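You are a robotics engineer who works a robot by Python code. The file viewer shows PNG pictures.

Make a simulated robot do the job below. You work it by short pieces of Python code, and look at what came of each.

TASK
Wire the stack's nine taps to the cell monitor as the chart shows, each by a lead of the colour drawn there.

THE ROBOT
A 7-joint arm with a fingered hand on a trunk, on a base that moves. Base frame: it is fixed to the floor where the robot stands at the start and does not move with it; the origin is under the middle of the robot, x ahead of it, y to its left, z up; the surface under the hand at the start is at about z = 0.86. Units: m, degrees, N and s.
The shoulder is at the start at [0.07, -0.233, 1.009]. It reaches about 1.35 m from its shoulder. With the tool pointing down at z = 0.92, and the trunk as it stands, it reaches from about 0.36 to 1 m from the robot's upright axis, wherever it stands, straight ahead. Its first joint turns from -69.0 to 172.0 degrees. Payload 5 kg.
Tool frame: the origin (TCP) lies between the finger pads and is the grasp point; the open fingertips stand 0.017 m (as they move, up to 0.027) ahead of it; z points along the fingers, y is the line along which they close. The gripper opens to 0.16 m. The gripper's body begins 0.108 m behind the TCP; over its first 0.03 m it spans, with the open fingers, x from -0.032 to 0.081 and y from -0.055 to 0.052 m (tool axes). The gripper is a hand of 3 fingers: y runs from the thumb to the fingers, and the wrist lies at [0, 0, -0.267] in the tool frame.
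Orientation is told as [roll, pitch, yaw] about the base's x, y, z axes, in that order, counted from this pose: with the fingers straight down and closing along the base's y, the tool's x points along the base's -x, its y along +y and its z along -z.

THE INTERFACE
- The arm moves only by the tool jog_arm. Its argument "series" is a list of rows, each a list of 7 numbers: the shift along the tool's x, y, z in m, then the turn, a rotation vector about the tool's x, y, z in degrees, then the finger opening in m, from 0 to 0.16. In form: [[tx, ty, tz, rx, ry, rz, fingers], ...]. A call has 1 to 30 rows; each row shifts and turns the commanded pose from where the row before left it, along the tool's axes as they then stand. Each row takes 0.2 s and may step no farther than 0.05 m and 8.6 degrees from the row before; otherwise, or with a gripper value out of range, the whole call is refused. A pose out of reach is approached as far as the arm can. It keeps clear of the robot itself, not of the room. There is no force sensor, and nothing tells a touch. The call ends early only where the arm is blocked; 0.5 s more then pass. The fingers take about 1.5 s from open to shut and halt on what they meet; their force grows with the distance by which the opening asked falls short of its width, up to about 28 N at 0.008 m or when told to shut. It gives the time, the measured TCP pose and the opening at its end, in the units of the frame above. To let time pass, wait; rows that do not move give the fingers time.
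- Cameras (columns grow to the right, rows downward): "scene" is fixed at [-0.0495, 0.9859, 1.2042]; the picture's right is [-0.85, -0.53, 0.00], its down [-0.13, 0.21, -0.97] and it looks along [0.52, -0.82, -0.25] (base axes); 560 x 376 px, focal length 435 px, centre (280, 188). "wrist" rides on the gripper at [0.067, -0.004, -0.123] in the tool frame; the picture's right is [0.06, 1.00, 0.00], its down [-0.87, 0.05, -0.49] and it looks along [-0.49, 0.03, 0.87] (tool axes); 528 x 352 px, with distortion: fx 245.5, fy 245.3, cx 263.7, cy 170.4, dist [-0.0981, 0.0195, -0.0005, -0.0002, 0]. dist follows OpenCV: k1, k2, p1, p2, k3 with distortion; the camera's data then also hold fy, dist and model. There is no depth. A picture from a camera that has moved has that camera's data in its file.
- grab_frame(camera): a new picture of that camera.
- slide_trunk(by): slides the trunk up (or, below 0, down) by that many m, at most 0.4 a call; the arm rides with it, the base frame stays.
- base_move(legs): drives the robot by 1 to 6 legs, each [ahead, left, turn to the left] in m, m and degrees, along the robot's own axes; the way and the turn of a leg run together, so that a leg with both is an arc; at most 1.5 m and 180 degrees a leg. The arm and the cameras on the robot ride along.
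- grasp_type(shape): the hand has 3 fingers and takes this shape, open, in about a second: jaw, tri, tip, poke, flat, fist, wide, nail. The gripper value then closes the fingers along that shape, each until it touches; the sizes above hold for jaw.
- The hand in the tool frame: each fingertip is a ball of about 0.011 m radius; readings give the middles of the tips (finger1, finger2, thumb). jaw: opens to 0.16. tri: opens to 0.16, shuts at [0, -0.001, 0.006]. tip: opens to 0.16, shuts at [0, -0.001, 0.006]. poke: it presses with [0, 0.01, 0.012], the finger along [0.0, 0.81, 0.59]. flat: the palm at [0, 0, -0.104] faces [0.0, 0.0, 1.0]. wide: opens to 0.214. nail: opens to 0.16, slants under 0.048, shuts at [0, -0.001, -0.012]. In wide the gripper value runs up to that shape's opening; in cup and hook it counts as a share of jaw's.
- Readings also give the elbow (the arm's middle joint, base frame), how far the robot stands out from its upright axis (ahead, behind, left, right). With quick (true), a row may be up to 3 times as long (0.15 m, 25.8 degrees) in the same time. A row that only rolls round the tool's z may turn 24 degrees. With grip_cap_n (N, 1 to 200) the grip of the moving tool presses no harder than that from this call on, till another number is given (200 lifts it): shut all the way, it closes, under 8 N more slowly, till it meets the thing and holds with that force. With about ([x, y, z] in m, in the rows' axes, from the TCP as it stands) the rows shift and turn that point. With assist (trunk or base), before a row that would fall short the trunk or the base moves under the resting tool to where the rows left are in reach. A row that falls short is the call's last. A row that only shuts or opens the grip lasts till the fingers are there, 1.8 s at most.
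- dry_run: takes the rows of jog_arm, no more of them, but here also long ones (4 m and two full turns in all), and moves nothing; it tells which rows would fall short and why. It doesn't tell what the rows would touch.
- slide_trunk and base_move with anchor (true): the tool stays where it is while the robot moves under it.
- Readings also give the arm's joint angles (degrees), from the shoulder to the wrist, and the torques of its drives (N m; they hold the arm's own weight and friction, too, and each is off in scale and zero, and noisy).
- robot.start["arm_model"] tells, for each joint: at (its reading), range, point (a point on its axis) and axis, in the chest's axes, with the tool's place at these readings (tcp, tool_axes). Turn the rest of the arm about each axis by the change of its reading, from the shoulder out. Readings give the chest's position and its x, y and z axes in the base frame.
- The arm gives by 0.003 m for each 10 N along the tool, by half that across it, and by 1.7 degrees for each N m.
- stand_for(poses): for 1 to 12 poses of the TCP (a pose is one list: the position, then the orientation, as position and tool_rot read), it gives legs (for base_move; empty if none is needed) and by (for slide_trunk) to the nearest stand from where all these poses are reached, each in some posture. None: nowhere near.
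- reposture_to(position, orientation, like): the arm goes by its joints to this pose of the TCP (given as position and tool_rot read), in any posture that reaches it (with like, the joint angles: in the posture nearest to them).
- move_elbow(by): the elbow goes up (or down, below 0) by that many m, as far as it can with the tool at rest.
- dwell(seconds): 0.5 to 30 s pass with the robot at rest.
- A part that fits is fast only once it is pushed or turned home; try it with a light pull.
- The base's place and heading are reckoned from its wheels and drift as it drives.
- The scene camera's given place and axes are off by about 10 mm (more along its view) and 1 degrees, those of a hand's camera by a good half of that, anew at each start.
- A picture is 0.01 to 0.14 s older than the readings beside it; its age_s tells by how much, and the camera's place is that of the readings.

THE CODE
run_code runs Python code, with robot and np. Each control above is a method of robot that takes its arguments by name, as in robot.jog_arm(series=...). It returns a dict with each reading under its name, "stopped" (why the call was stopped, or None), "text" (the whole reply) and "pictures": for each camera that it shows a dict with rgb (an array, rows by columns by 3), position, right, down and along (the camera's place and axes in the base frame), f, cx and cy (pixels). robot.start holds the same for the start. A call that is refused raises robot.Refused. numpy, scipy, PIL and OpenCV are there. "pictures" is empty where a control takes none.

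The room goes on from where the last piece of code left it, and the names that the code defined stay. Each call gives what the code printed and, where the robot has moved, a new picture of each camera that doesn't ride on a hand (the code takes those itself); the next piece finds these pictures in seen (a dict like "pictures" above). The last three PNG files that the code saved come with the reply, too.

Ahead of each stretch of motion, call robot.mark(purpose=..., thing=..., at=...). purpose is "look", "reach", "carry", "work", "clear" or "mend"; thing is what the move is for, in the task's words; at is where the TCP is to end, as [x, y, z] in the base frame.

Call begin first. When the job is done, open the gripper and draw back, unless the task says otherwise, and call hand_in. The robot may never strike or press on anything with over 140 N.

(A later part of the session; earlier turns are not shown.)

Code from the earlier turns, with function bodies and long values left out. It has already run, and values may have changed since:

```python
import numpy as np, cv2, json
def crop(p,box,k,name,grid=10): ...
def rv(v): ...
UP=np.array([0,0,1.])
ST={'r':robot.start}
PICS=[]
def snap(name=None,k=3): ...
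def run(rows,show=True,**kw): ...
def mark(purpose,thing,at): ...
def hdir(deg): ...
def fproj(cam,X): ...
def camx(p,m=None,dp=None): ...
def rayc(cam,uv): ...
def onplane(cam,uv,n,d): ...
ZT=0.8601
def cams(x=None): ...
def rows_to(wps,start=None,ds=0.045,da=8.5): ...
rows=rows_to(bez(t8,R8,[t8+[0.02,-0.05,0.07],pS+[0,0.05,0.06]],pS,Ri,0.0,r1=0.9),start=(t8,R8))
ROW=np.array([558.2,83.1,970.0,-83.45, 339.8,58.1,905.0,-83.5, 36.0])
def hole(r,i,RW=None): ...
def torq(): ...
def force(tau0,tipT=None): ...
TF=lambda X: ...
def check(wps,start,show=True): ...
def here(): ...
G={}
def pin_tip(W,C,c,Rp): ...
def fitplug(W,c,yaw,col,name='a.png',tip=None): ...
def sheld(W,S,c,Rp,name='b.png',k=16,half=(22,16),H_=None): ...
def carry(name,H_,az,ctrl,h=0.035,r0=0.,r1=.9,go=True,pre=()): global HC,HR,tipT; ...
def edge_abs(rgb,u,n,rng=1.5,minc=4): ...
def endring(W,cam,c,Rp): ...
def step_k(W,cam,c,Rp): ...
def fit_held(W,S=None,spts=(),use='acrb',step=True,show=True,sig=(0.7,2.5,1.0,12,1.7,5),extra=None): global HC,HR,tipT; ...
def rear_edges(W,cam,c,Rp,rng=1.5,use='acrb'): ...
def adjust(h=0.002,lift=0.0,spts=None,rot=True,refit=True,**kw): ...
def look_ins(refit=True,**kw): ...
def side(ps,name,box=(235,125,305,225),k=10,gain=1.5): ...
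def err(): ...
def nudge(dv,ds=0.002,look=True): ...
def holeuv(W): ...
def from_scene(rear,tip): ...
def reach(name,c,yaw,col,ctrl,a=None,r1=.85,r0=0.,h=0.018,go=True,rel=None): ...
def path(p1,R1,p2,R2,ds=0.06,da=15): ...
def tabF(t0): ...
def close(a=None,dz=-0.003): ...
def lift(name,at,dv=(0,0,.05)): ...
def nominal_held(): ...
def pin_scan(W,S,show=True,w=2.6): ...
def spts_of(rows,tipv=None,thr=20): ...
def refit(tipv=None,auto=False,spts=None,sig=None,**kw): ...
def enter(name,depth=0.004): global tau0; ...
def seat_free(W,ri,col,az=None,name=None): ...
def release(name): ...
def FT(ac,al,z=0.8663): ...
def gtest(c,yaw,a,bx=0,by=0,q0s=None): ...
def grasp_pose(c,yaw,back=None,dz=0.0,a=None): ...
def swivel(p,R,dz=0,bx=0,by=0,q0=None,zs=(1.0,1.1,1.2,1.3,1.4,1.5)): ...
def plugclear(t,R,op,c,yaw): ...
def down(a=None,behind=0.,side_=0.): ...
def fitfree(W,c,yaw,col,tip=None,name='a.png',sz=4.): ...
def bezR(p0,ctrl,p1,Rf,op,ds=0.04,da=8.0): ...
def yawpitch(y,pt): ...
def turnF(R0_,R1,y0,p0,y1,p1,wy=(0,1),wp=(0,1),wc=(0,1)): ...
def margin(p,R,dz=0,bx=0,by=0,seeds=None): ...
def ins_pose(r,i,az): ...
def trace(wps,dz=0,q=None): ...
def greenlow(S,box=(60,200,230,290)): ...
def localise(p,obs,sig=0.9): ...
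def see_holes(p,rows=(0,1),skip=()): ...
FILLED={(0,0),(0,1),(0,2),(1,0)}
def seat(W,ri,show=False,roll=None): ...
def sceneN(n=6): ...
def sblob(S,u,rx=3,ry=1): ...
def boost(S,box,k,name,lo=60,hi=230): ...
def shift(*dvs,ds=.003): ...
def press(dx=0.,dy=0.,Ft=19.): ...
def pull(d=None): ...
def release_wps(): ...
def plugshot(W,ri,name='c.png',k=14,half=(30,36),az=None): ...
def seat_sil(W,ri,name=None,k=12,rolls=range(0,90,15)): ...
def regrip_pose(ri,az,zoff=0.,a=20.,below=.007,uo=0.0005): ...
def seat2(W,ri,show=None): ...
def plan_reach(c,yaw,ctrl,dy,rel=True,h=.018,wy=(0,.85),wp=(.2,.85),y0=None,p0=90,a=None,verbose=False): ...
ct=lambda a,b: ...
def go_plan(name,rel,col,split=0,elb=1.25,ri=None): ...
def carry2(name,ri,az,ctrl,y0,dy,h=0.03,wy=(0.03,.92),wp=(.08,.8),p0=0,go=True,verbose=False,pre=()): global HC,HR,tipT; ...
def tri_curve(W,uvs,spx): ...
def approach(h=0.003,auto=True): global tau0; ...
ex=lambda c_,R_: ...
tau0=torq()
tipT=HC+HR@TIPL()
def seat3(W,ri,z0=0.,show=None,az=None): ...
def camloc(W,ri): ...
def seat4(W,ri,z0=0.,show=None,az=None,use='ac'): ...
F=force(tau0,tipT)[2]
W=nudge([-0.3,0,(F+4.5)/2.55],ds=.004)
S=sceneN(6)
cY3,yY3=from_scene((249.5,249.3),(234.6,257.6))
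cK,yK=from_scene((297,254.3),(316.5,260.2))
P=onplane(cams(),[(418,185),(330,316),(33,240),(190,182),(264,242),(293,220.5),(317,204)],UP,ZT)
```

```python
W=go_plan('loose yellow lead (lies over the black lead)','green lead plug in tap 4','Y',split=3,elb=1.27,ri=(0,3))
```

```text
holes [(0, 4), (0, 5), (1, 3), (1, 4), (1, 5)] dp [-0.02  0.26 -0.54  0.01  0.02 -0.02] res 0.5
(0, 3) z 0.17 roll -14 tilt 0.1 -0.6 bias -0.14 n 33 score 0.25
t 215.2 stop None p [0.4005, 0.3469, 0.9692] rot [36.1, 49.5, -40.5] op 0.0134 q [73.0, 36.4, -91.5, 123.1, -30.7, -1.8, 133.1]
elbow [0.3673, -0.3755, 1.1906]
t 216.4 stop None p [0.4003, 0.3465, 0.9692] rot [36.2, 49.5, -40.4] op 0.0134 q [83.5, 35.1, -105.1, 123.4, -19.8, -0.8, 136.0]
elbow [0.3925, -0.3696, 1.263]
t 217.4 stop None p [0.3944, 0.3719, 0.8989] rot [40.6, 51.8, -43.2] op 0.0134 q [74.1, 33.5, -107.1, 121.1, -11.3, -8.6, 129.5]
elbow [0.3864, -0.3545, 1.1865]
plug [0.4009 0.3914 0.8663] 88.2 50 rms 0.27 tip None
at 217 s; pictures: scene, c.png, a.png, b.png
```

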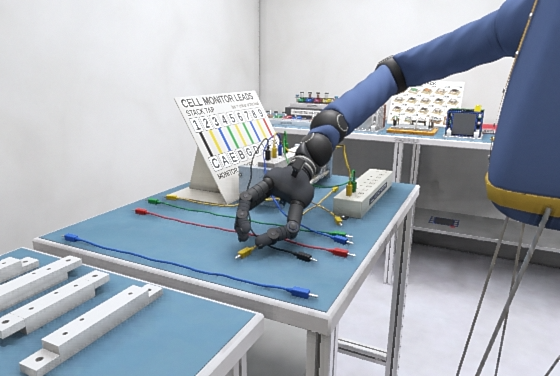

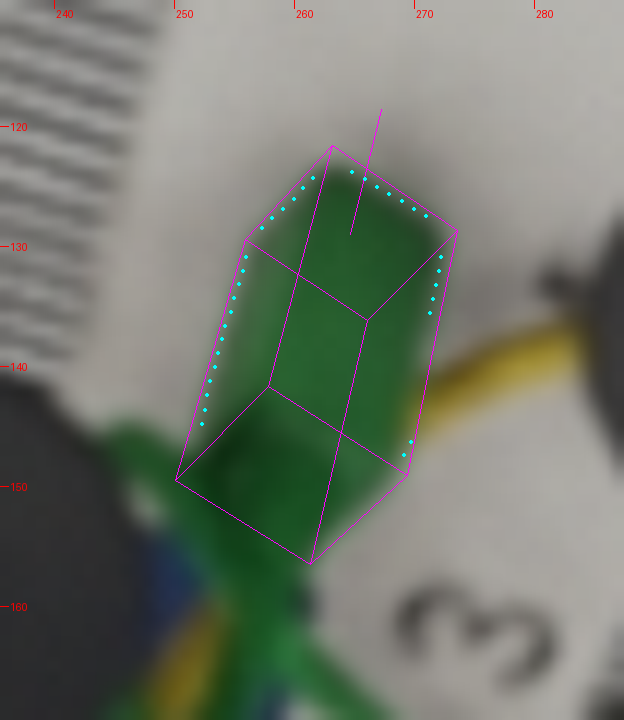

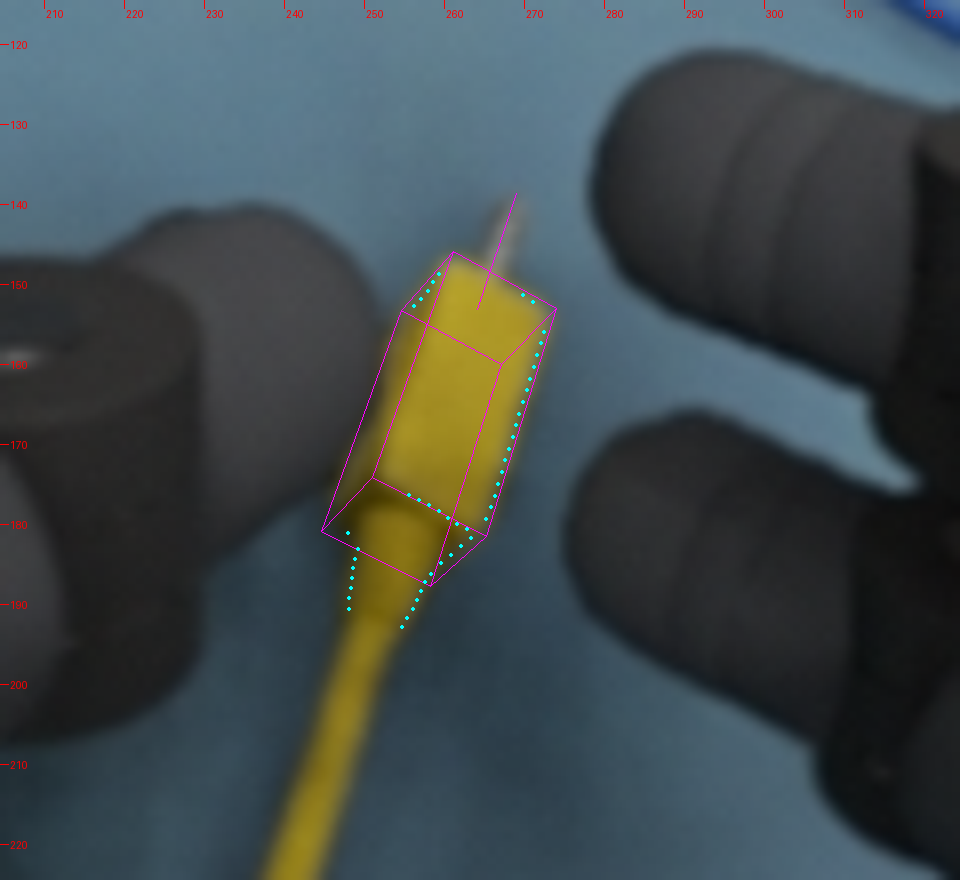

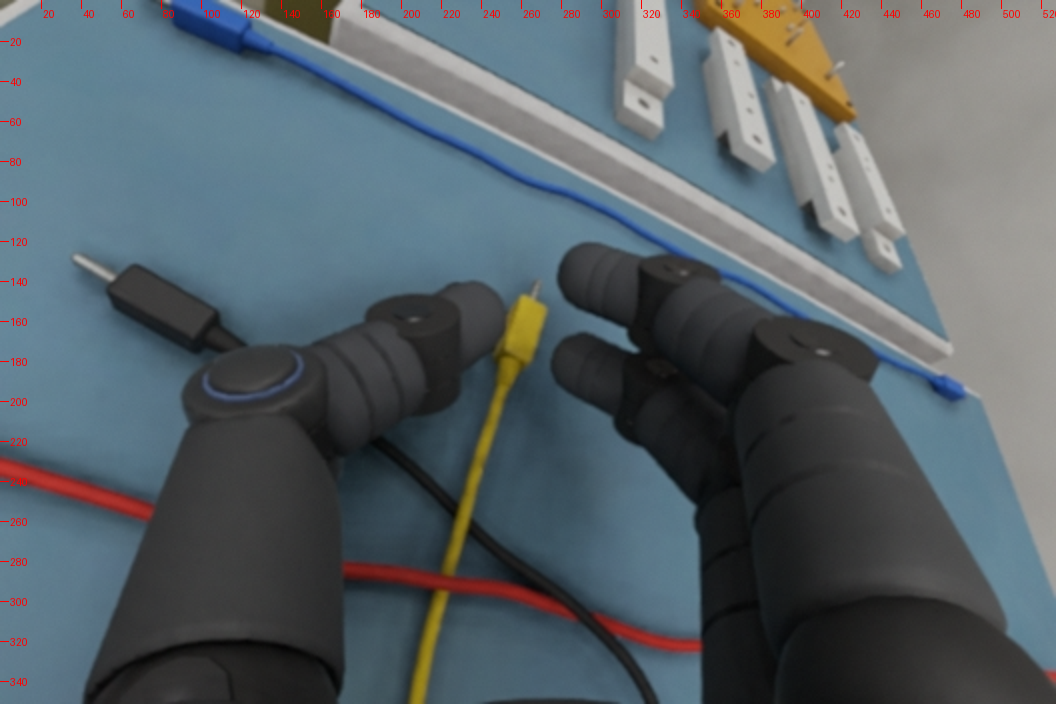

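```python
def hand_caps(op,closed=True):
    # dense spheres along the fingers, from the measured tips
    if closed: tips={'f1':(.0155,-.002,.003),'f2':(-.015,.0145,.006),'th':(0,-.013,.004)}
    else: tips={'f1':(.0157,op/2+.0105,.006),'f2':(-.015,op/2+.0105,.006),'th':(0,-op/2-.0125,.005)}
    S=[]
    for n,p in tips.items():
        p=np.array(p)
        if n=='th': ch=[(p,.012),(p+[0,-.011,-.025],.015),(p+[0,-.034,-.06],.018),(np.array([0,-.042,-.085]),.016)]
        else: ch=[(p,.0105),(p+[0,.019,-.017],.013),(p+[0,.04,-.046],.015),(np.array([p[0],.048,-.075]),.015)]
        for (a,ra),(b,rb) in zip(ch,ch[1:]):
            for s in np.linspace(0,1,5): S.append((*(a+(b-a)*s),ra+(rb-ra)*s,{'f1':0,'f2':1,'th':2}[n]))
    return np.array(S)
def nb_clear(ri,az,a=28,closed=True,op=.016,nbs=(-1,1),below=.005):
    pg,Rg=regrip_pose(ri,az,0.,a=a,below=below); S=hand_caps(op,closed); X=pg+S[:,:3]@Rg.T; out=[]
    for k in nbs:
        H=hole(ri[0],ri[1]+k); d=X-H; r=np.hypot(d[:,0],d[:,1]); best=9
        for rad,top in ((.007,.027),(.0035,.037),(.0016,.05)):
            dd=np.hypot(np.maximum(r-rad,0),np.maximum(d[:,2]-top,0))-S[:,3]
            if dd.min()<best: best=dd.min(); w=int(S[dd.argmin(),4])
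        out.append((round(best*1e3,1),w))
    return out
for az in range(-180,180,10): print(az,nb_clear((1,3),az),nb_clear((1,3),az,closed=False))
print(ROW[7])
```

```text
-180 [(np.float64(-8.1), 1), (np.float64(-0.5), 2)] [(np.float64(-9.2), 1), (np.float64(-7.5), 2)]
-170 [(np.float64(-3.4), 1), (np.float64(-5.4), 2)] [(np.float64(-4.6), 1), (np.float64(-11.6), 2)]
-160 [(np.float64(0.7), 1), (np.float64(-8.9), 2)] [(np.float64(-0.1), 1), (np.float64(-12.6), 2)]
-150 [(np.float64(4.3), 1), (np.float64(-9.3), 2)] [(np.float64(3.5), 1), (np.float64(-7.8), 2)]
-140 [(np.float64(6.9), 1), (np.float64(-6.2), 2)] [(np.float64(6.4), 1), (np.float64(-2.1), 2)]
-130 [(np.float64(9.3), 1), (np.float64(-3.0), 0)] [(np.float64(9.7), 1), (np.float64(3.6), 2)]
-120 [(np.float64(11.9), 1), (np.float64(-4.2), 0)] [(np.float64(13.0), 1), (np.float64(8.8), 2)]
-110 [(np.float64(14.6), 1), (np.float64(-6.0), 0)] [(np.float64(16.4), 1), (np.float64(4.8), 0)]
-100 [(np.float64(17.3), 1), (np.float64(-8.9), 0)] [(np.float64(19.6), 1), (np.float64(0.3), 0)]
-90 [(np.float64(20.0), 1), (np.float64(-12.4), 0)] [(np.float64(22.7), 1), (np.float64(-3.8), 0)]
-80 [(np.float64(20.9), 2), (np.float64(-13.0), 0)] [(np.float64(20.6), 2), (np.float64(-8.4), 0)]
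-70 [(np.float64(18.3), 2), (np.float64(-13.0), 0)] [(np.float64(17.0), 2), (np.float64(-11.8), 0)]
-60 [(np.float64(15.7), 2), (np.float64(-9.6), 0)] [(np.float64(13.2), 2), (np.float64(-12.4), 0)]
-50 [(np.float64(12.9), 2), (np.float64(-4.8), 0)] [(np.float64(9.3), 2), (np.float64(-11.8), 0)]
-40 [(np.float64(10.2), 2), (np.float64(-5.0), 1)] [(np.float64(5.4), 2), (np.float64(-6.2), 0)]
-30 [(np.float64(7.4), 2), (np.float64(-9.6), 1)] [(np.float64(1.7), 2), (np.float64(-10.1), 1)]
-20 [(np.float64(4.4), 2), (np.float64(-13.0), 1)] [(np.float64(-1.8), 2), (np.float64(-12.4), 1)]
-10 [(np.float64(1.7), 2), (np.float64(-10.9), 1)] [(np.float64(-5.3), 2), (np.float64(-11.9), 1)]
0 [(np.float64(-0.5), 2), (np.float64(-8.1), 1)] [(np.float64(-7.5), 2), (np.float64(-9.2), 1)]
10 [(np.float64(-5.4), 2), (np.float64(-3.4), 1)] [(np.float64(-11.6), 2), (np.float64(-4.6), 1)]
20 [(np.float64(-8.9), 2), (np.float64(0.7), 1)] [(np.float64(-12.6), 2), (np.float64(-0.1), 1)]
30 [(np.float64(-9.3), 2), (np.float64(4.3), 1)] [(np.float64(-7.8), 2), (np.float64(3.5), 1)]
40 [(np.float64(-6.2), 2), (np.float64(6.9), 1)] [(np.float64(-2.1), 2), (np.float64(6.4), 1)]
50 [(np.float64(-3.0), 0), (np.float64(9.3), 1)] [(np.float64(3.6), 2), (np.float64(9.7), 1)]
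60 [(np.float64(-4.2), 0), (np.float64(11.9), 1)] [(np.float64(8.8), 2), (np.float64(13.0), 1)]
70 [(np.float64(-6.0), 0), (np.float64(14.6), 1)] [(np.float64(4.8), 0), (np.float64(16.4), 1)]
80 [(np.float64(-8.9), 0), (np.float64(17.3), 1)] [(np.float64(0.3), 0), (np.float64(19.6), 1)]
90 [(np.float64(-12.4), 0), (np.float64(20.0), 1)] [(np.float64(-3.8), 0), (np.float64(22.7), 1)]
100 [(np.float64(-13.0), 0), (np.float64(20.9), 2)] [(np.float64(-8.4), 0), (np.float64(20.6), 2)]
110 [(np.float64(-13.0), 0), (np.float64(18.3), 2)] [(np.float64(-11.8), 0), (np.float64(17.0), 2)]
120 [(np.float64(-9.6), 0), (np.float64(15.7), 2)] [(np.float64(-12.4), 0), (np.float64(13.2), 2)]
130 [(np.float64(-4.8), 0), (np.float64(12.9), 2)] [(np.float64(-11.8), 0), (np.float64(9.3), 2)]
140 [(np.float64(-5.0), 1), (np.float64(10.2), 2)] [(np.float64(-6.2), 0), (np.float64(5.4), 2)]
150 [(np.float64(-9.6), 1), (np.float64(7.4), 2)] [(np.float64(-10.1), 1), (np.float64(1.7), 2)]
160 [(np.float64(-13.0), 1), (np.float64(4.4), 2)] [(np.float64(-12.4), 1), (np.float64(-1.8), 2)]
170 [(np.float64(-10.9), 1), (np.float64(1.7), 2)] [(np.float64(-11.9), 1), (np.float64(-5.3), 2)]
-83.45576682462561
at 217 s; pictures: none, as the robot has not moved
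```

```python
W=PICS[-1]; C=camx(W)
pts={'Kn tip':(36,128),'Kn rear':(105,168),'KxY':(233,262),'RxY':(221,290),'KxR':(278,299),'Rleft':(2,233),'R2':(76,257),'K1':(190,222)}
for k,uv in pts.items(): print(k,onplane(C,[uv],UP,ZT+(.0057 if 'Kn' in k else .002))[0].round(3))
def under(c,yaw,op=.014,a=None):
    pg,Rg=grasp_pose(c,yaw,dz=0.,a=a); S=hand_caps(op,False); X=pg+S[:,:3]@Rg.T; return X,S[:,3]
def hmap(X,r,xs,ys):
    print('      ',' '.join('%3d'%round(x*100) for x in xs))
    for y in ys:
        row=[]
        for x in xs:
            d2=r**2-(X[:,0]-x)**2-(X[:,1]-y)**2; h=np.where(d2>0,X[:,2]-np.sqrt(np.maximum(d2,0))-ZT,9).min(); row.append('  .' if h>.06 else '%3d'%round(h*1e3))
        print('%.3f '%y,' '.join(row))
hmap(*under(cK,yK),np.arange(.26,.41,.01),np.arange(.41,.27,-.005))
```

```text
Kn tip 0.272
Kn rear 0.314
KxY 0.403
RxY 0.401
KxR 0.438
Rleft 0.292
R2 0.326
K1 0.37
        26  27  28  29  30  31  32  33  34  35  36  37  38  39  40
0.410    .   .   .   .   .   .   .   .  39  43   .   .   .   .   .
0.405    .   .   .   .   .   .   .  36  34  37  45   .   .   .   .
0.400    .   .   .   .   .   .   .  28  30  35  40  46  54   .   .
0.395    .   .   .   .   .   .  24  23  27  35  39  43  49   .   .
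0.390    .   .   .   .   .   .  17  19  26  37  39  43  47   .   .
0.385    .   .   .   .   .  16  13  18  27  40  41  43  46   .   .
0.380    .   .   .   .   .  10  10  17  31   .  46  47  48   .   .
0.375    .   .   .   .  41   5   8  20   .   .   .  53  54   .   .
0.370    .   .   .   .   6   1   8  59   .   .   .   .   .   .   .
0.365    .   .   .  40   3   0   9   .   .   .   .   .   .   .   .
0.360    .   .   .  30   5   1   .   .   .   .   .   .   .   .   .
0.355    .   .   .  25  26   6   .   .   .   .   .   .   .   .   .
0.350    .   .   .  25  25   .   .   .   .   .   .   .   .   .   .
0.345    .   .   .  27  28   .   .   .   .   .   .   .   .   .   .
0.340    .   .   .   .   .   .   .   .   .   .   .   .   .   .   .
0.335    .   .   .   .   .   2   .   .   .   .   .   .   .   .   .
0.330    .   .   .   .   0  -3   2   .   .   .   .   .   .   .   .
0.325    .   .   .   .  -2  -4  -1   3  11   .   .   .   .   .   .
0.320    .   .   .   .   0  -3  -2   0   4   .   .   .   .   .   .
0.315    .   .   .   .   .  -1  -2  -1   2   7   .   .   .  38   .
0.310    .   .   .   .   .   6   1   0   1   4   9  26  24  27  33
0.305    .   .   .   .   .   .   6   2   1   2   6  12  17  23  29
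0.300    .   .   .   .   .   .   .   7   3   2   4   7  13  20  28
0.295    .   .   .   .   .   .   .   .   6   3   3   5  11  19  28
0.290    .   .   .   .   .   .   .   .  11   6   4   4  11  20  31
0.285    .   .   .   .   .   .   .   .   .   9   6   5  12  24   .
0.280    .   .   .   .   .   .   .   .   .   .   9   8  17   .   .
0.275    .   .   .   .   .   .   .   .   .   .  15  14   .   .   .
at 217 s; pictures: none, as the robot has not moved
```

```python
crop(boost(G['Wmid']) if False else (255*np.clip(G['Wmid']['rgb']*1.4/255,0,1)**.8).astype(np.uint8),(0,0,528,352),3,'a.png',grid=20)
# which stored wrist pictures saw the crossings best?
X=np.array([[.412,.222,ZT],[.421,.178,ZT],[.428,.10,ZT]])
for p in PICS:
    C=camx(p); d=(X-C[0])@C[1][:,2]
    if d.min()<.05: continue
    U=fproj(C,X); ok=(U[:,0]>5)&(U[:,0]<523)&(U[:,1]>5)&(U[:,1]<347)
    if ok[0] and p['id']>len(PICS)-75 and np.linalg.norm(X[0]-C[0])<.36: print(p['id'],U.round().ravel(),np.linalg.norm(X[0]-C[0]).round(2))
print(len(PICS))
```

```text
79 [151. 167. 150. 149. 159. 109.] 0.36
82 [171. 203. 168. 184. 169. 139.] 0.36
83 [170. 205. 166. 185. 167. 140.] 0.36
84 [169. 206. 166. 186. 166. 141.] 0.35
85 [170. 207. 167. 187. 167. 142.] 0.35
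86 [170. 207. 167. 187. 168. 142.] 0.35
119
at 217 s; pictures: a.png
```

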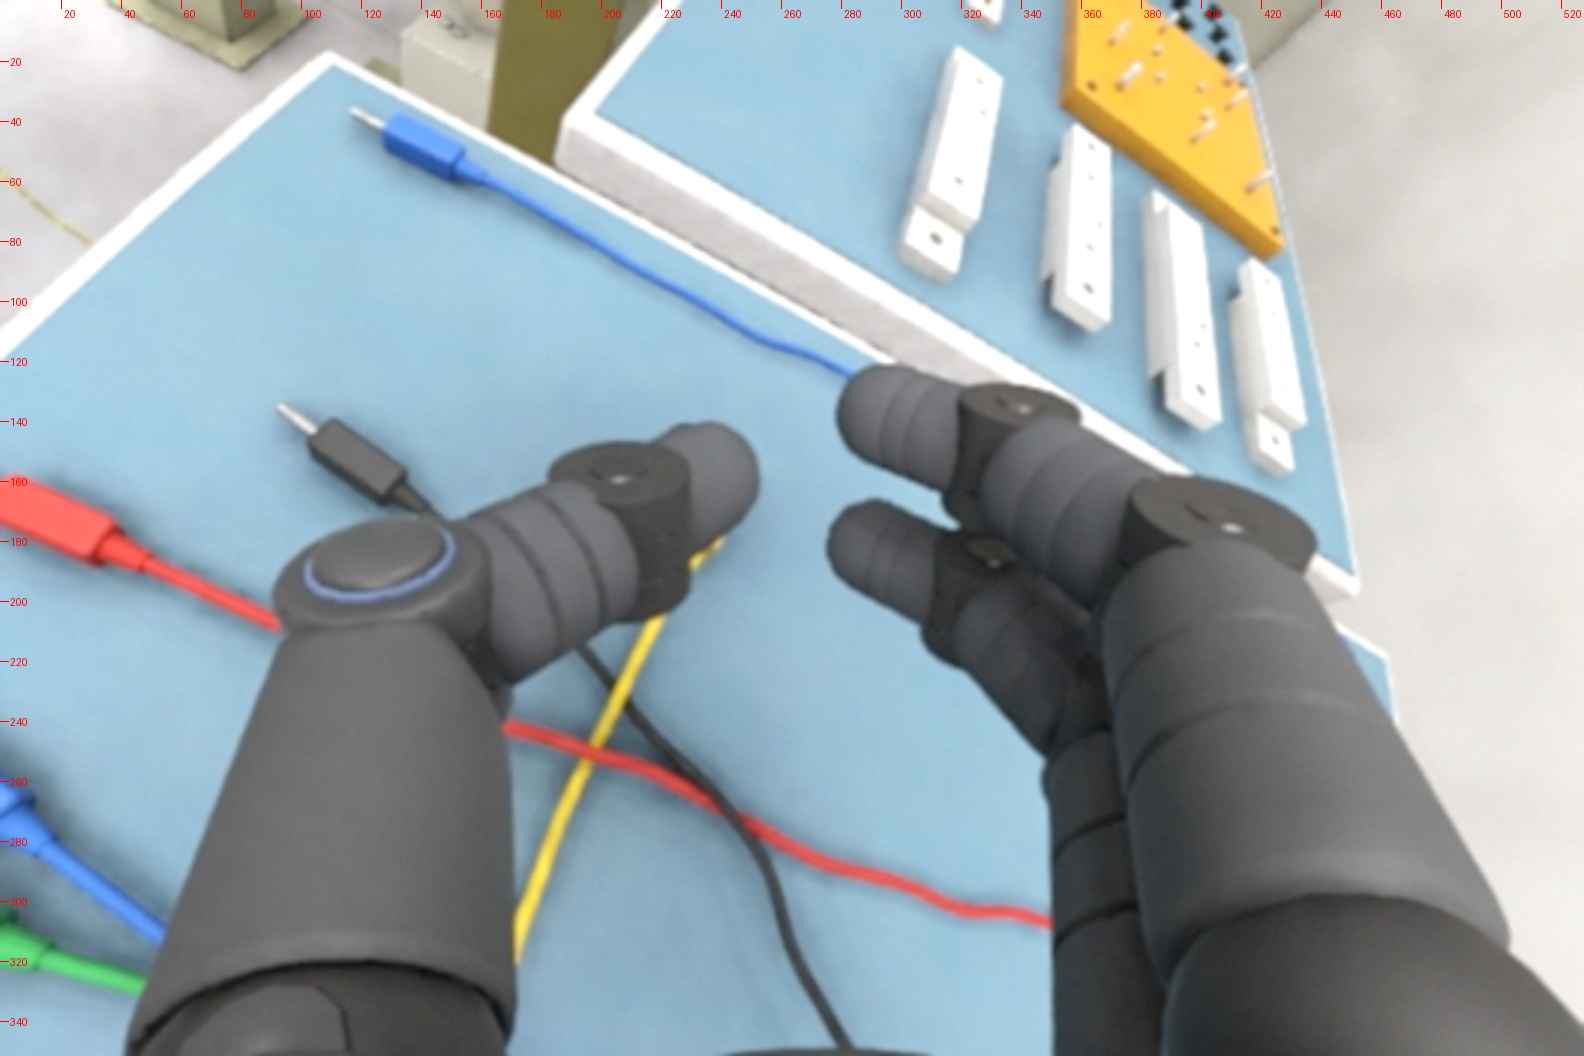

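```python
down(); close()
```

```text
plug [0.4021 0.3918 0.8663] 88.4 60 rms 0.44 tip [272.7173 137.0612]
err (p,s,u) [-0.9  1.4  0.4] F 0.4
closed 0.0032 [ 0.0159  0.0013  0.0023 -0.0151  0.0146  0.0061 -0.0008 -0.0089  0.0027] F 15.9 f2 h 0.0113 unmoved plug (p,s,u) [ 10.4  -5.3 -14.2]
at 220 s; pictures: scene, a.png
```

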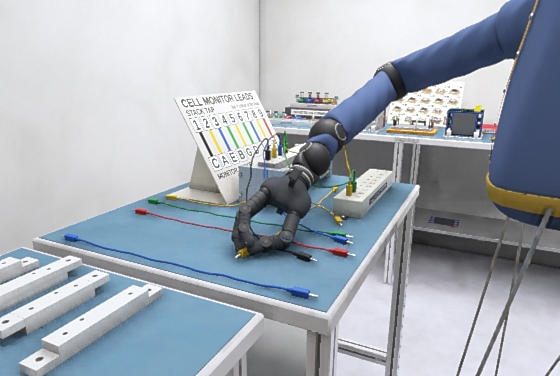

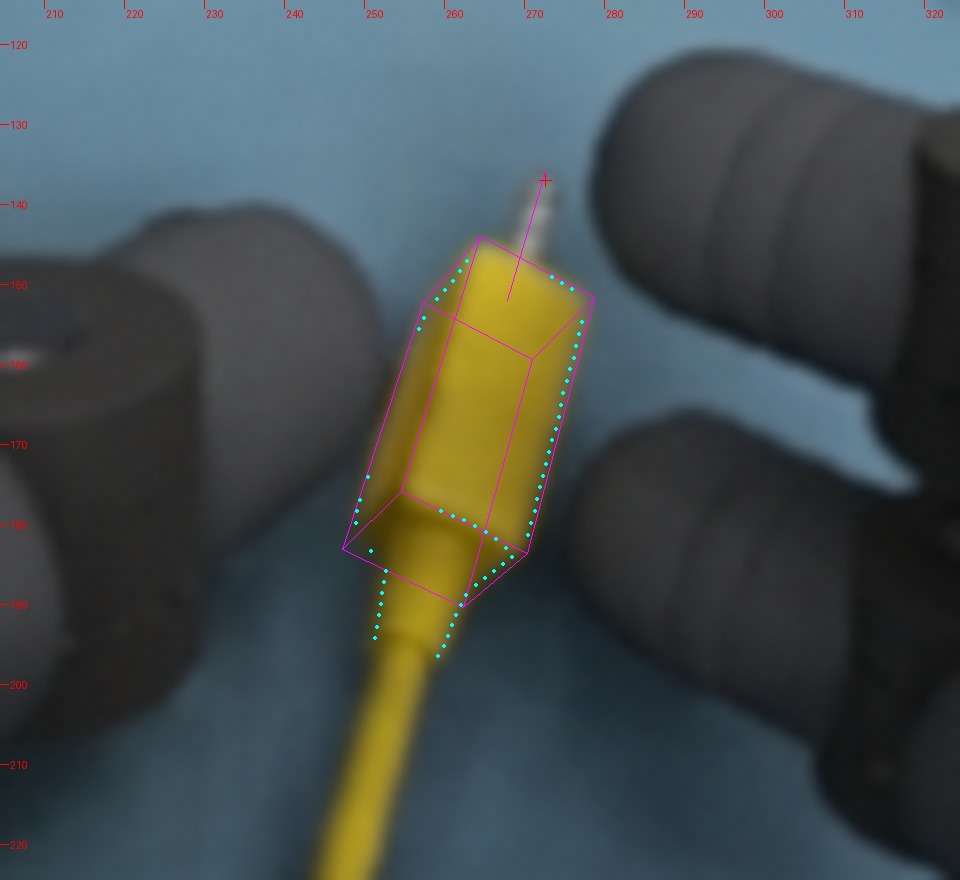

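```python
def tri(Ca,ua,Cb,ub):
    da=np.ravel(rayc(Ca,np.array(ua,float))); db=np.ravel(rayc(Cb,np.array(ub,float))); s=np.linalg.lstsq(np.c_[da,-db],Cb[0]-Ca[0],rcond=None)[0]
    a,b=Ca[0]+s[0]*da,Cb[0]+s[1]*db; return ((a+b)/2).round(3),round(float(np.linalg.norm(a-b)),3)
Cm=camx(G['Wmid'])
print('corner',tri(Cm,(188,38),cams(),(263,314)))
for ub in [(152,290),(38,362)]: print('bar',tri(Cm,(312,79),cams(),ub))
t,R=here(); d=hdir(90)
wps=[(t+[0,0,.014],R,0.0),(t+d*.06+[0,0,.03],R,0.0,.035),(t+d*.16+[-.003,0,.05],R,0.0,.035),(t+d*.27+[-.006,0,.07],R,0.0,.03)]
check(wps,(t,R)); trace(wps); print(robot.dry_run(series=rows_to(wps,start=(t,R)))['text'].split('\n')[0])
```

```text
corner (array([0.262, 0.533, 0.855]), 0.001)
bar (array([0.433, 0.59 , 0.871]), 0.008)
bar (array([0.475, 0.735, 0.799]), 0.041)
{'stack': (0.072, 'j6'), 'mon': (0.082, 'j6'), 'chart': (0.21, 'box'), 'table': (0.023, 'thP')} ik 0.0 [ 61.   5. -85. 103. -31. -21. 131.]
[0.4  0.38 0.89] [  71.   33. -105.  120.  -12.   -9.  128.] el [ 0.38 -0.35  1.16] 0.0
[0.4  0.44 0.91] [  71.   27. -101.  118.  -15.  -12.  131.] el [ 0.4  -0.3   1.15] 0.0
[0.39 0.54 0.93] [ 70.  17. -98. 112. -19. -16. 135.] el [ 0.43 -0.2   1.14] 0.0
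[0.39 0.65 0.95] [ 69.   5. -94. 104. -23. -19. 137.] el [ 0.44 -0.09  1.13] 0.0
every row is in reach
at 220 s; pictures: scene
```

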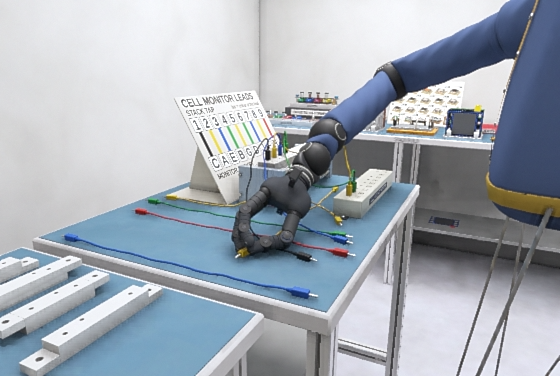

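```python
G['t_y3']=t.copy()
mark('carry','loose yellow lead (drawn out from under the others)',wps[-1][0])
r=run(rows_to(wps,start=(t,R))); print(r['elbow'],np.ravel(r['fingertips']))
S=sceneN(4); crop(S,(120,170,380,310),5,'a.png',grid=20); W=snap('b.png',2)
```

```text
t 222.3 stop None p [0.3939, 0.6537, 0.9425] rot [40.5, 51.9, -44.3] op 0.0018 q [75.0, 4.3, -100.9, 103.8, -16.6, -17.5, 142.0]
[0.461, -0.0807, 1.1753] [ 0.015   0.0028  0.0028 -0.0143  0.0146  0.0076  0.     -0.0108  0.0039]
at 222 s; pictures: scene, a.png, b.png
```

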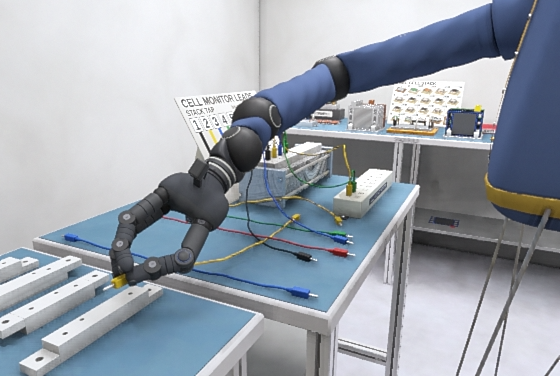

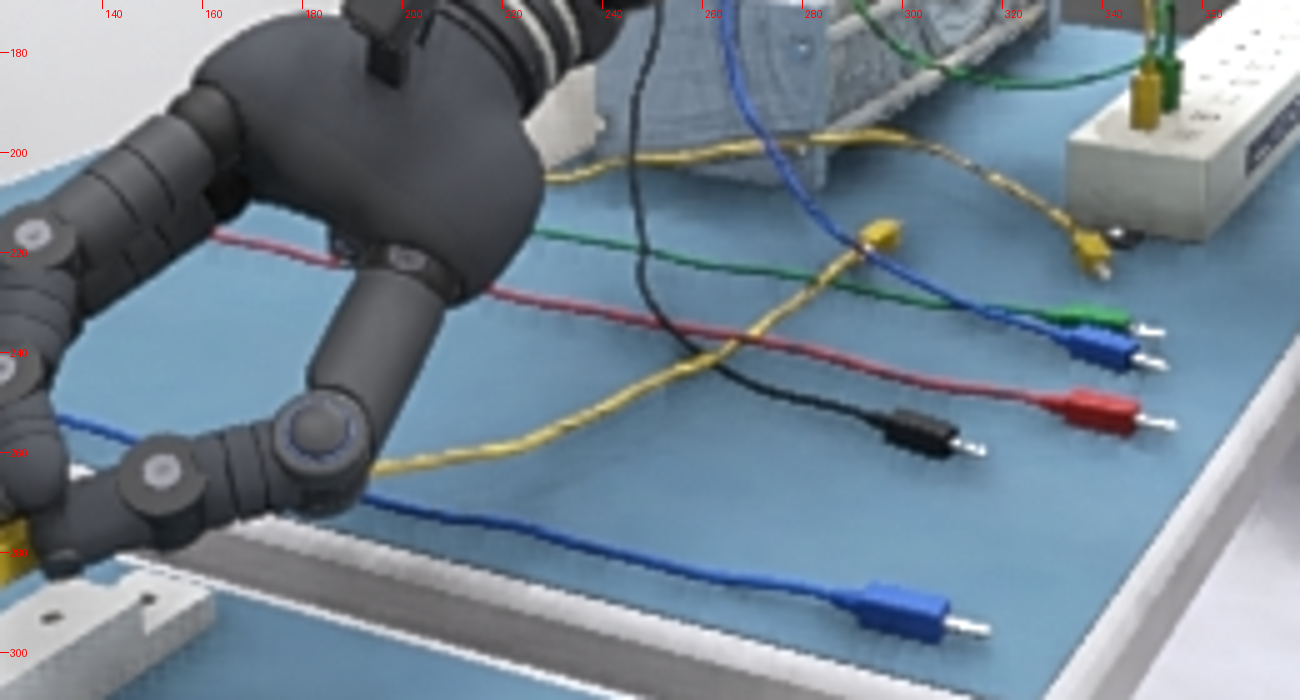

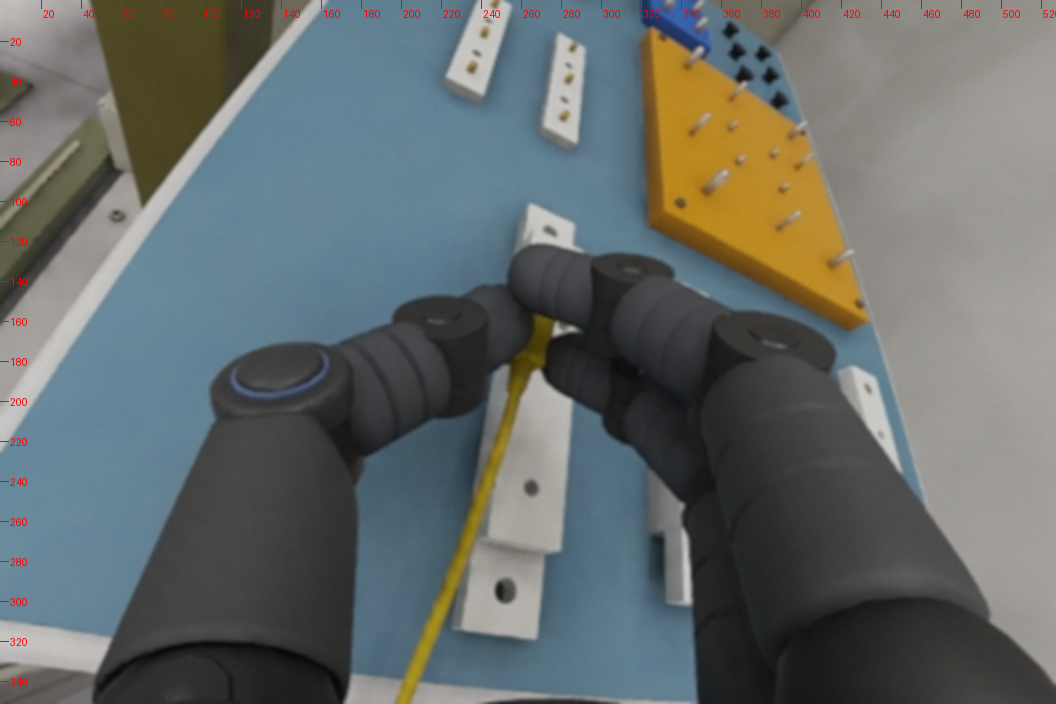

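```python
t,R=here(); wps=[(t+[-.003,.11,.02],R,0.0,.022)]
print(robot.dry_run(series=rows_to(wps,start=(t,R)))['text'].split('\n')[0])
mark('carry','loose yellow lead (drawn out from under the others)',wps[-1][0])
r=run(rows_to(wps,start=(t,R))); print(r['elbow'],np.ravel(r['fingertips']))
S=sceneN(4); crop(S,(200,180,370,280),8,'a.png',grid=20); W=snap()
```

```text
every row is in reach
t 224.7 stop None p [0.3881, 0.7623, 0.9623] rot [40.5, 51.9, -44.3] op 0.0018 q [75.5, -6.4, -98.9, 93.7, -19.0, -17.1, 144.7]
[0.4546, 0.0257, 1.1837] [ 0.015   0.0028  0.0028 -0.0143  0.0146  0.0076  0.     -0.0108  0.0039]
at 225 s; pictures: scene, a.png
```

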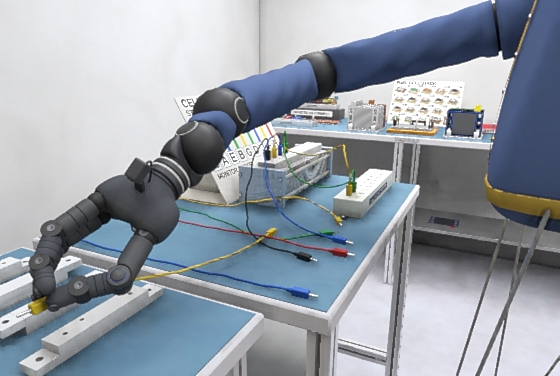

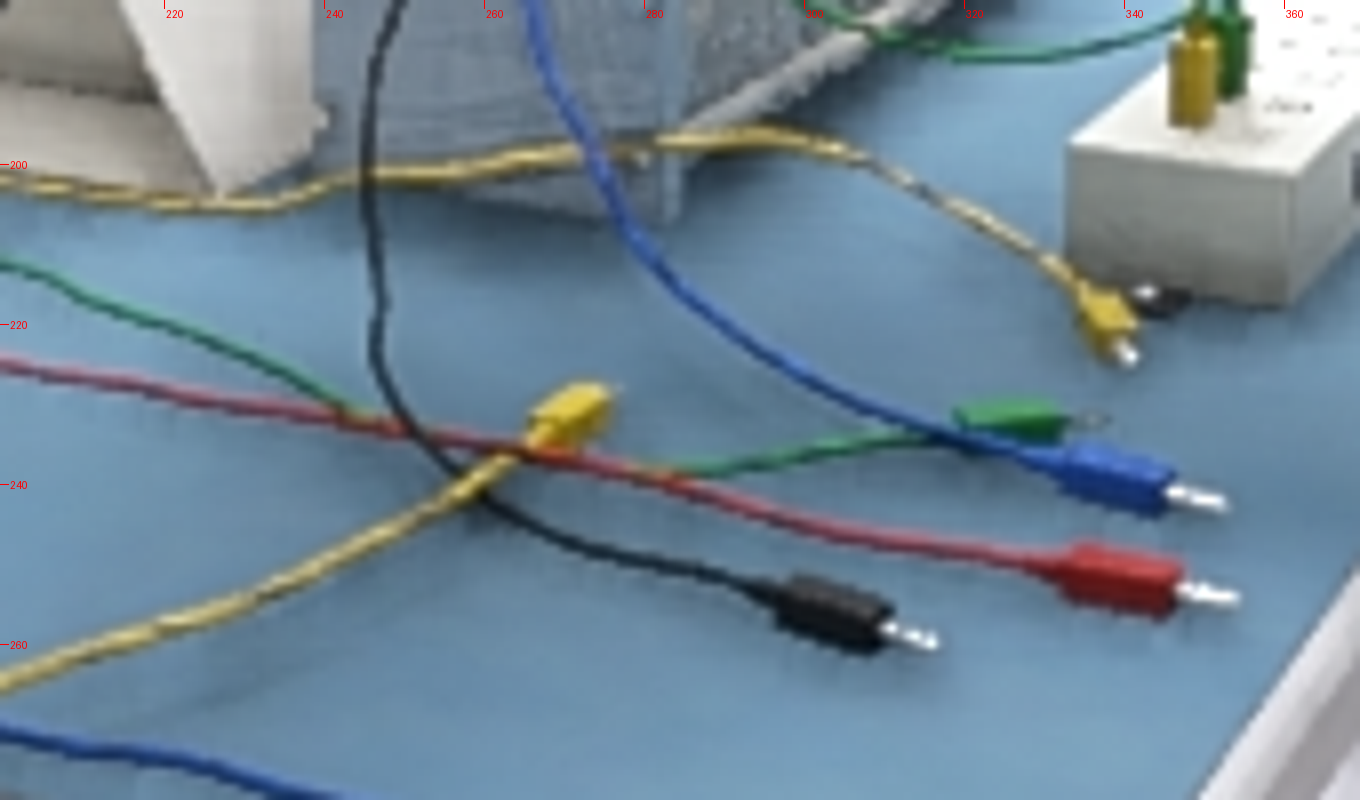

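```python
t,R=here(); hc=R@G['hc']; P0=onplane(cams(),[(266.5,233.5)],UP,ZT+.006)[0]; print(P0)
rear=t+hc-hdir(88.4)*.0135; rad=np.linalg.norm(rear-P0); a0=np.arcsin((rear-P0)[2]/rad); print('rad',rad,np.degrees(a0))
off=t-rear
wps=[]
for w in np.linspace(0,1,15)[1:]:
    an=a0+(np.radians(80)-a0)*w; rr=rad-0.022*np.sin(np.pi*min(w*1.15,1))+0.04*max(0,(w-.75)/.25)
    wps.append((np.array([rear[0]+(P0[0]-rear[0])*w,P0[1]+rr*np.cos(an),P0[2]+rr*np.sin(an)])+off,R,0.0,.05))
check(wps,(t,R)); trace(wps); rows=rows_to(wps,start=(t,R)); print(len(rows),robot.dry_run(series=rows)['text'].split('\n')[0])
```

```text
0.41841403468599
rad 0.6288542246689729 57.194018793209246
Traceback (most recent call last):
  File "code172", line 7, in <module>
    wps.append((np.array([rear[0]+(P0[0]-rear[0])*w,P0[1]+rr*np.cos(an),P0[2]+rr*np.sin(an)])+off,R,0.0,.05))
                                   ~~^^^
IndexError: invalid index to scalar variable.
at 225 s; pictures: none, as the robot has not moved
```

```python
t,R=here(); hc=R@G['hc']; P0=np.ravel(onplane(cams(),[(266.5,233.5)],UP,ZT+.006)); print(P0)
rear=t+hc-hdir(88.4)*.0135; rad=np.linalg.norm(rear-P0); a0=np.arcsin((rear-P0)[2]/rad); print('rad',rad,np.degrees(a0))
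off=t-rear
wps=[]
for w in np.linspace(0,1,15)[1:]:
    an=a0+(np.radians(80)-a0)*w; rr=rad-0.018*np.sin(np.pi*min(w*1.15,1))+0.04*max(0,(w-.75)/.25)
    wps.append((np.array([rear[0]+(P0[0]-rear[0])*w,P0[1]+rr*np.cos(an),P0[2]+rr*np.sin(an)])+off,R,0.0,.05))
check(wps,(t,R)); trace(wps); rows=rows_to(wps,start=(t,R)); print(len(rows),robot.dry_run(series=rows)['text'].split('\n')[0])
```

```text
[0.4184 0.2912 0.8666]
rad 0.47450253797551156 9.756212476384814
{'stack': (0.129, 'elb'), 'mon': (0.186, 'elb'), 'chart': (0.227, 'elb'), 'table': (0.11, 'thP')} ik 0.0 [ 86.  25. -50. 124. -63.   5. 169.]
[0.39 0.75 1.  ] [ 75.  -5. -94.  96. -24. -18. 145.] el [0.46 0.01 1.18] 0.0
[0.39 0.73 1.04] [ 75.  -3. -90.  99. -29. -19. 146.] el [ 0.46 -0.01  1.19] 0.0
[0.39 0.71 1.07] [ 76.  -1. -85. 102. -33. -19. 148.] el [ 0.47 -0.02  1.19] 0.0
[0.4  0.69 1.11] [ 76.   0. -81. 105. -38. -19. 150.] el [ 0.47 -0.04  1.2 ] 0.0
[0.4  0.67 1.14] [ 77.   2. -78. 107. -42. -19. 152.] el [ 0.47 -0.05  1.2 ] 0.0
[0.4  0.64 1.17] [ 77.   4. -74. 110. -46. -18. 154.] el [ 0.47 -0.07  1.21] 0.0
[0.4  0.62 1.2 ] [ 78.   5. -71. 112. -49. -17. 157.] el [ 0.48 -0.09  1.22] 0.0
[0.4  0.59 1.23] [ 79.   8. -68. 114. -52. -15. 159.] el [ 0.48 -0.11  1.24] 0.0
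[0.4  0.56 1.26] [ 80.  10. -65. 116. -54. -13. 161.] el [ 0.48 -0.14  1.25] 0.0
[0.41 0.53 1.28] [ 81.  13. -62. 118. -56. -10. 163.] el [ 0.47 -0.16  1.26] 0.0
[0.41 0.5  1.31] [ 83.  15. -59. 120. -58.  -7. 165.] el [ 0.47 -0.19  1.28] 0.0
[0.41 0.46 1.34] [ 84.  18. -57. 121. -60.  -3. 167.] el [ 0.47 -0.22  1.3 ] 0.0
[0.41 0.42 1.37] [ 86.  21. -54. 123. -61.   1. 169.] el [ 0.46 -0.25  1.31] 0.0
[0.41 0.38 1.39] [ 87.  25. -52. 124. -61.   5. 169.] el [ 0.44 -0.29  1.32] 0.0
14 every row is in reach
at 225 s; pictures: scene
```

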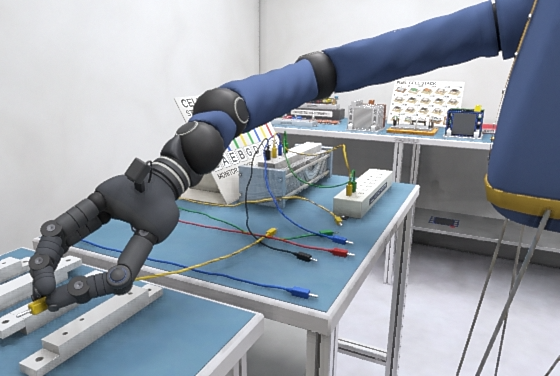

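```python
wps=[]; hcT=G['hc']; 
for w in np.linspace(0,1,17)[1:]:
    an=a0+(np.radians(80)-a0)*w; rr=rad-0.018*np.sin(np.pi*min(w*1.15,1))-0.018*w+0.055*max(0,(w-.7)/.3)
    Rw=rv([0,0,np.radians(17*w)])@R
    wps.append((np.array([rear[0]+(P0[0]-rear[0])*w,P0[1]+rr*np.cos(an),P0[2]+rr*np.sin(an)])+rv([0,0,np.radians(17*w)])@off,Rw,0.0,.05))
check(wps,(t,R)); rows=rows_to(wps,start=(t,R)); d=robot.dry_run(series=rows)['text'].split('\n')[0]; print(len(rows),d)
if 'every row' in d:
    mark('carry','loose yellow lead (drawn out from under the others)',wps[-1][0]); r=run(rows); print(r['elbow'])
    S=sceneN(2); crop(S,(200,170,370,280),8,'a.png',grid=20); W=snap('b.png',2)
```

```text
{'stack': (0.128, 'elb'), 'mon': (0.185, 'elb'), 'chart': (0.227, 'elb'), 'table': (0.107, 'thP')} ik 0.0 [ 85.  24. -53. 115. -61.  22. 153.]
16 every row is in reach
t 228.6 stop None p [0.4126, 0.3821, 1.3831] rot [40.6, 51.9, -27.1] op 0.0016 q [100.7, 31.2, -74.4, 117.0, -38.2, 26.1, 159.6]
[0.4024, -0.337, 1.4305]
at 230 s; pictures: scene, a.png, b.png
```

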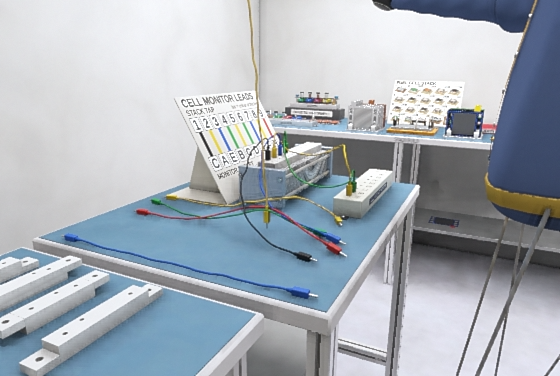

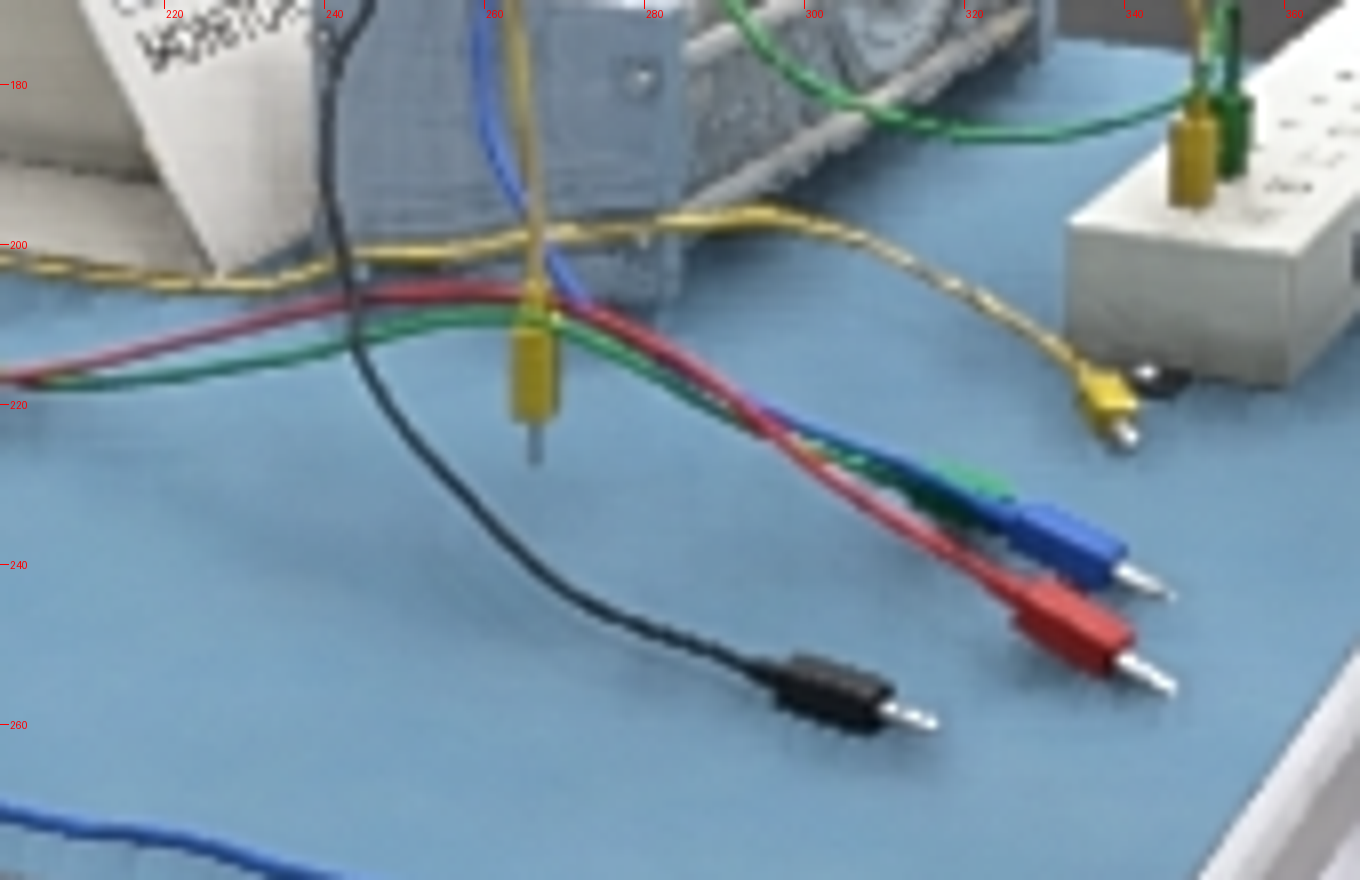

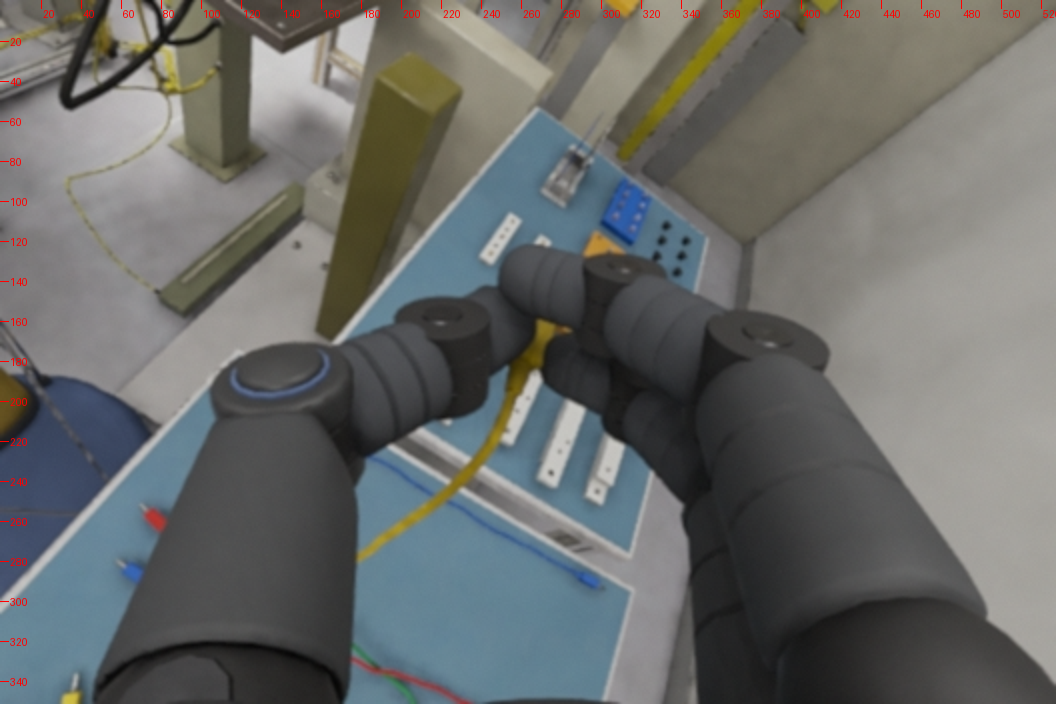

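```python
t,R=here()
wps=[(t+[0,-.035,-.018],R,0.0,.025),(t+[0,-.075,-.04],R,0.0,.025),(t+[0,-.10,-.06],R,0.0,.02)]
rows=rows_to(wps,start=(t,R)); d=robot.dry_run(series=rows)['text'].split('\n')[0]; print(len(rows),d)
if 'every row' in d:
    mark('mend','loose yellow lead (shed the cables caught on its plug)',wps[-1][0]); r=run(rows); print(r['elbow'])
    S=sceneN(2); crop(S,(200,170,370,280),8,'a.png',grid=20); W=snap()
```

```text
6 every row is in reach
t 235.4 stop None p [0.4111, 0.2822, 1.3259] rot [40.8, 51.9, -27.0] op 0.0002 q [96.5, 42.4, -75.7, 122.9, -38.0, 29.4, 153.7]
[0.3536, -0.4259, 1.3887]
at 235 s; pictures: scene, a.png
```

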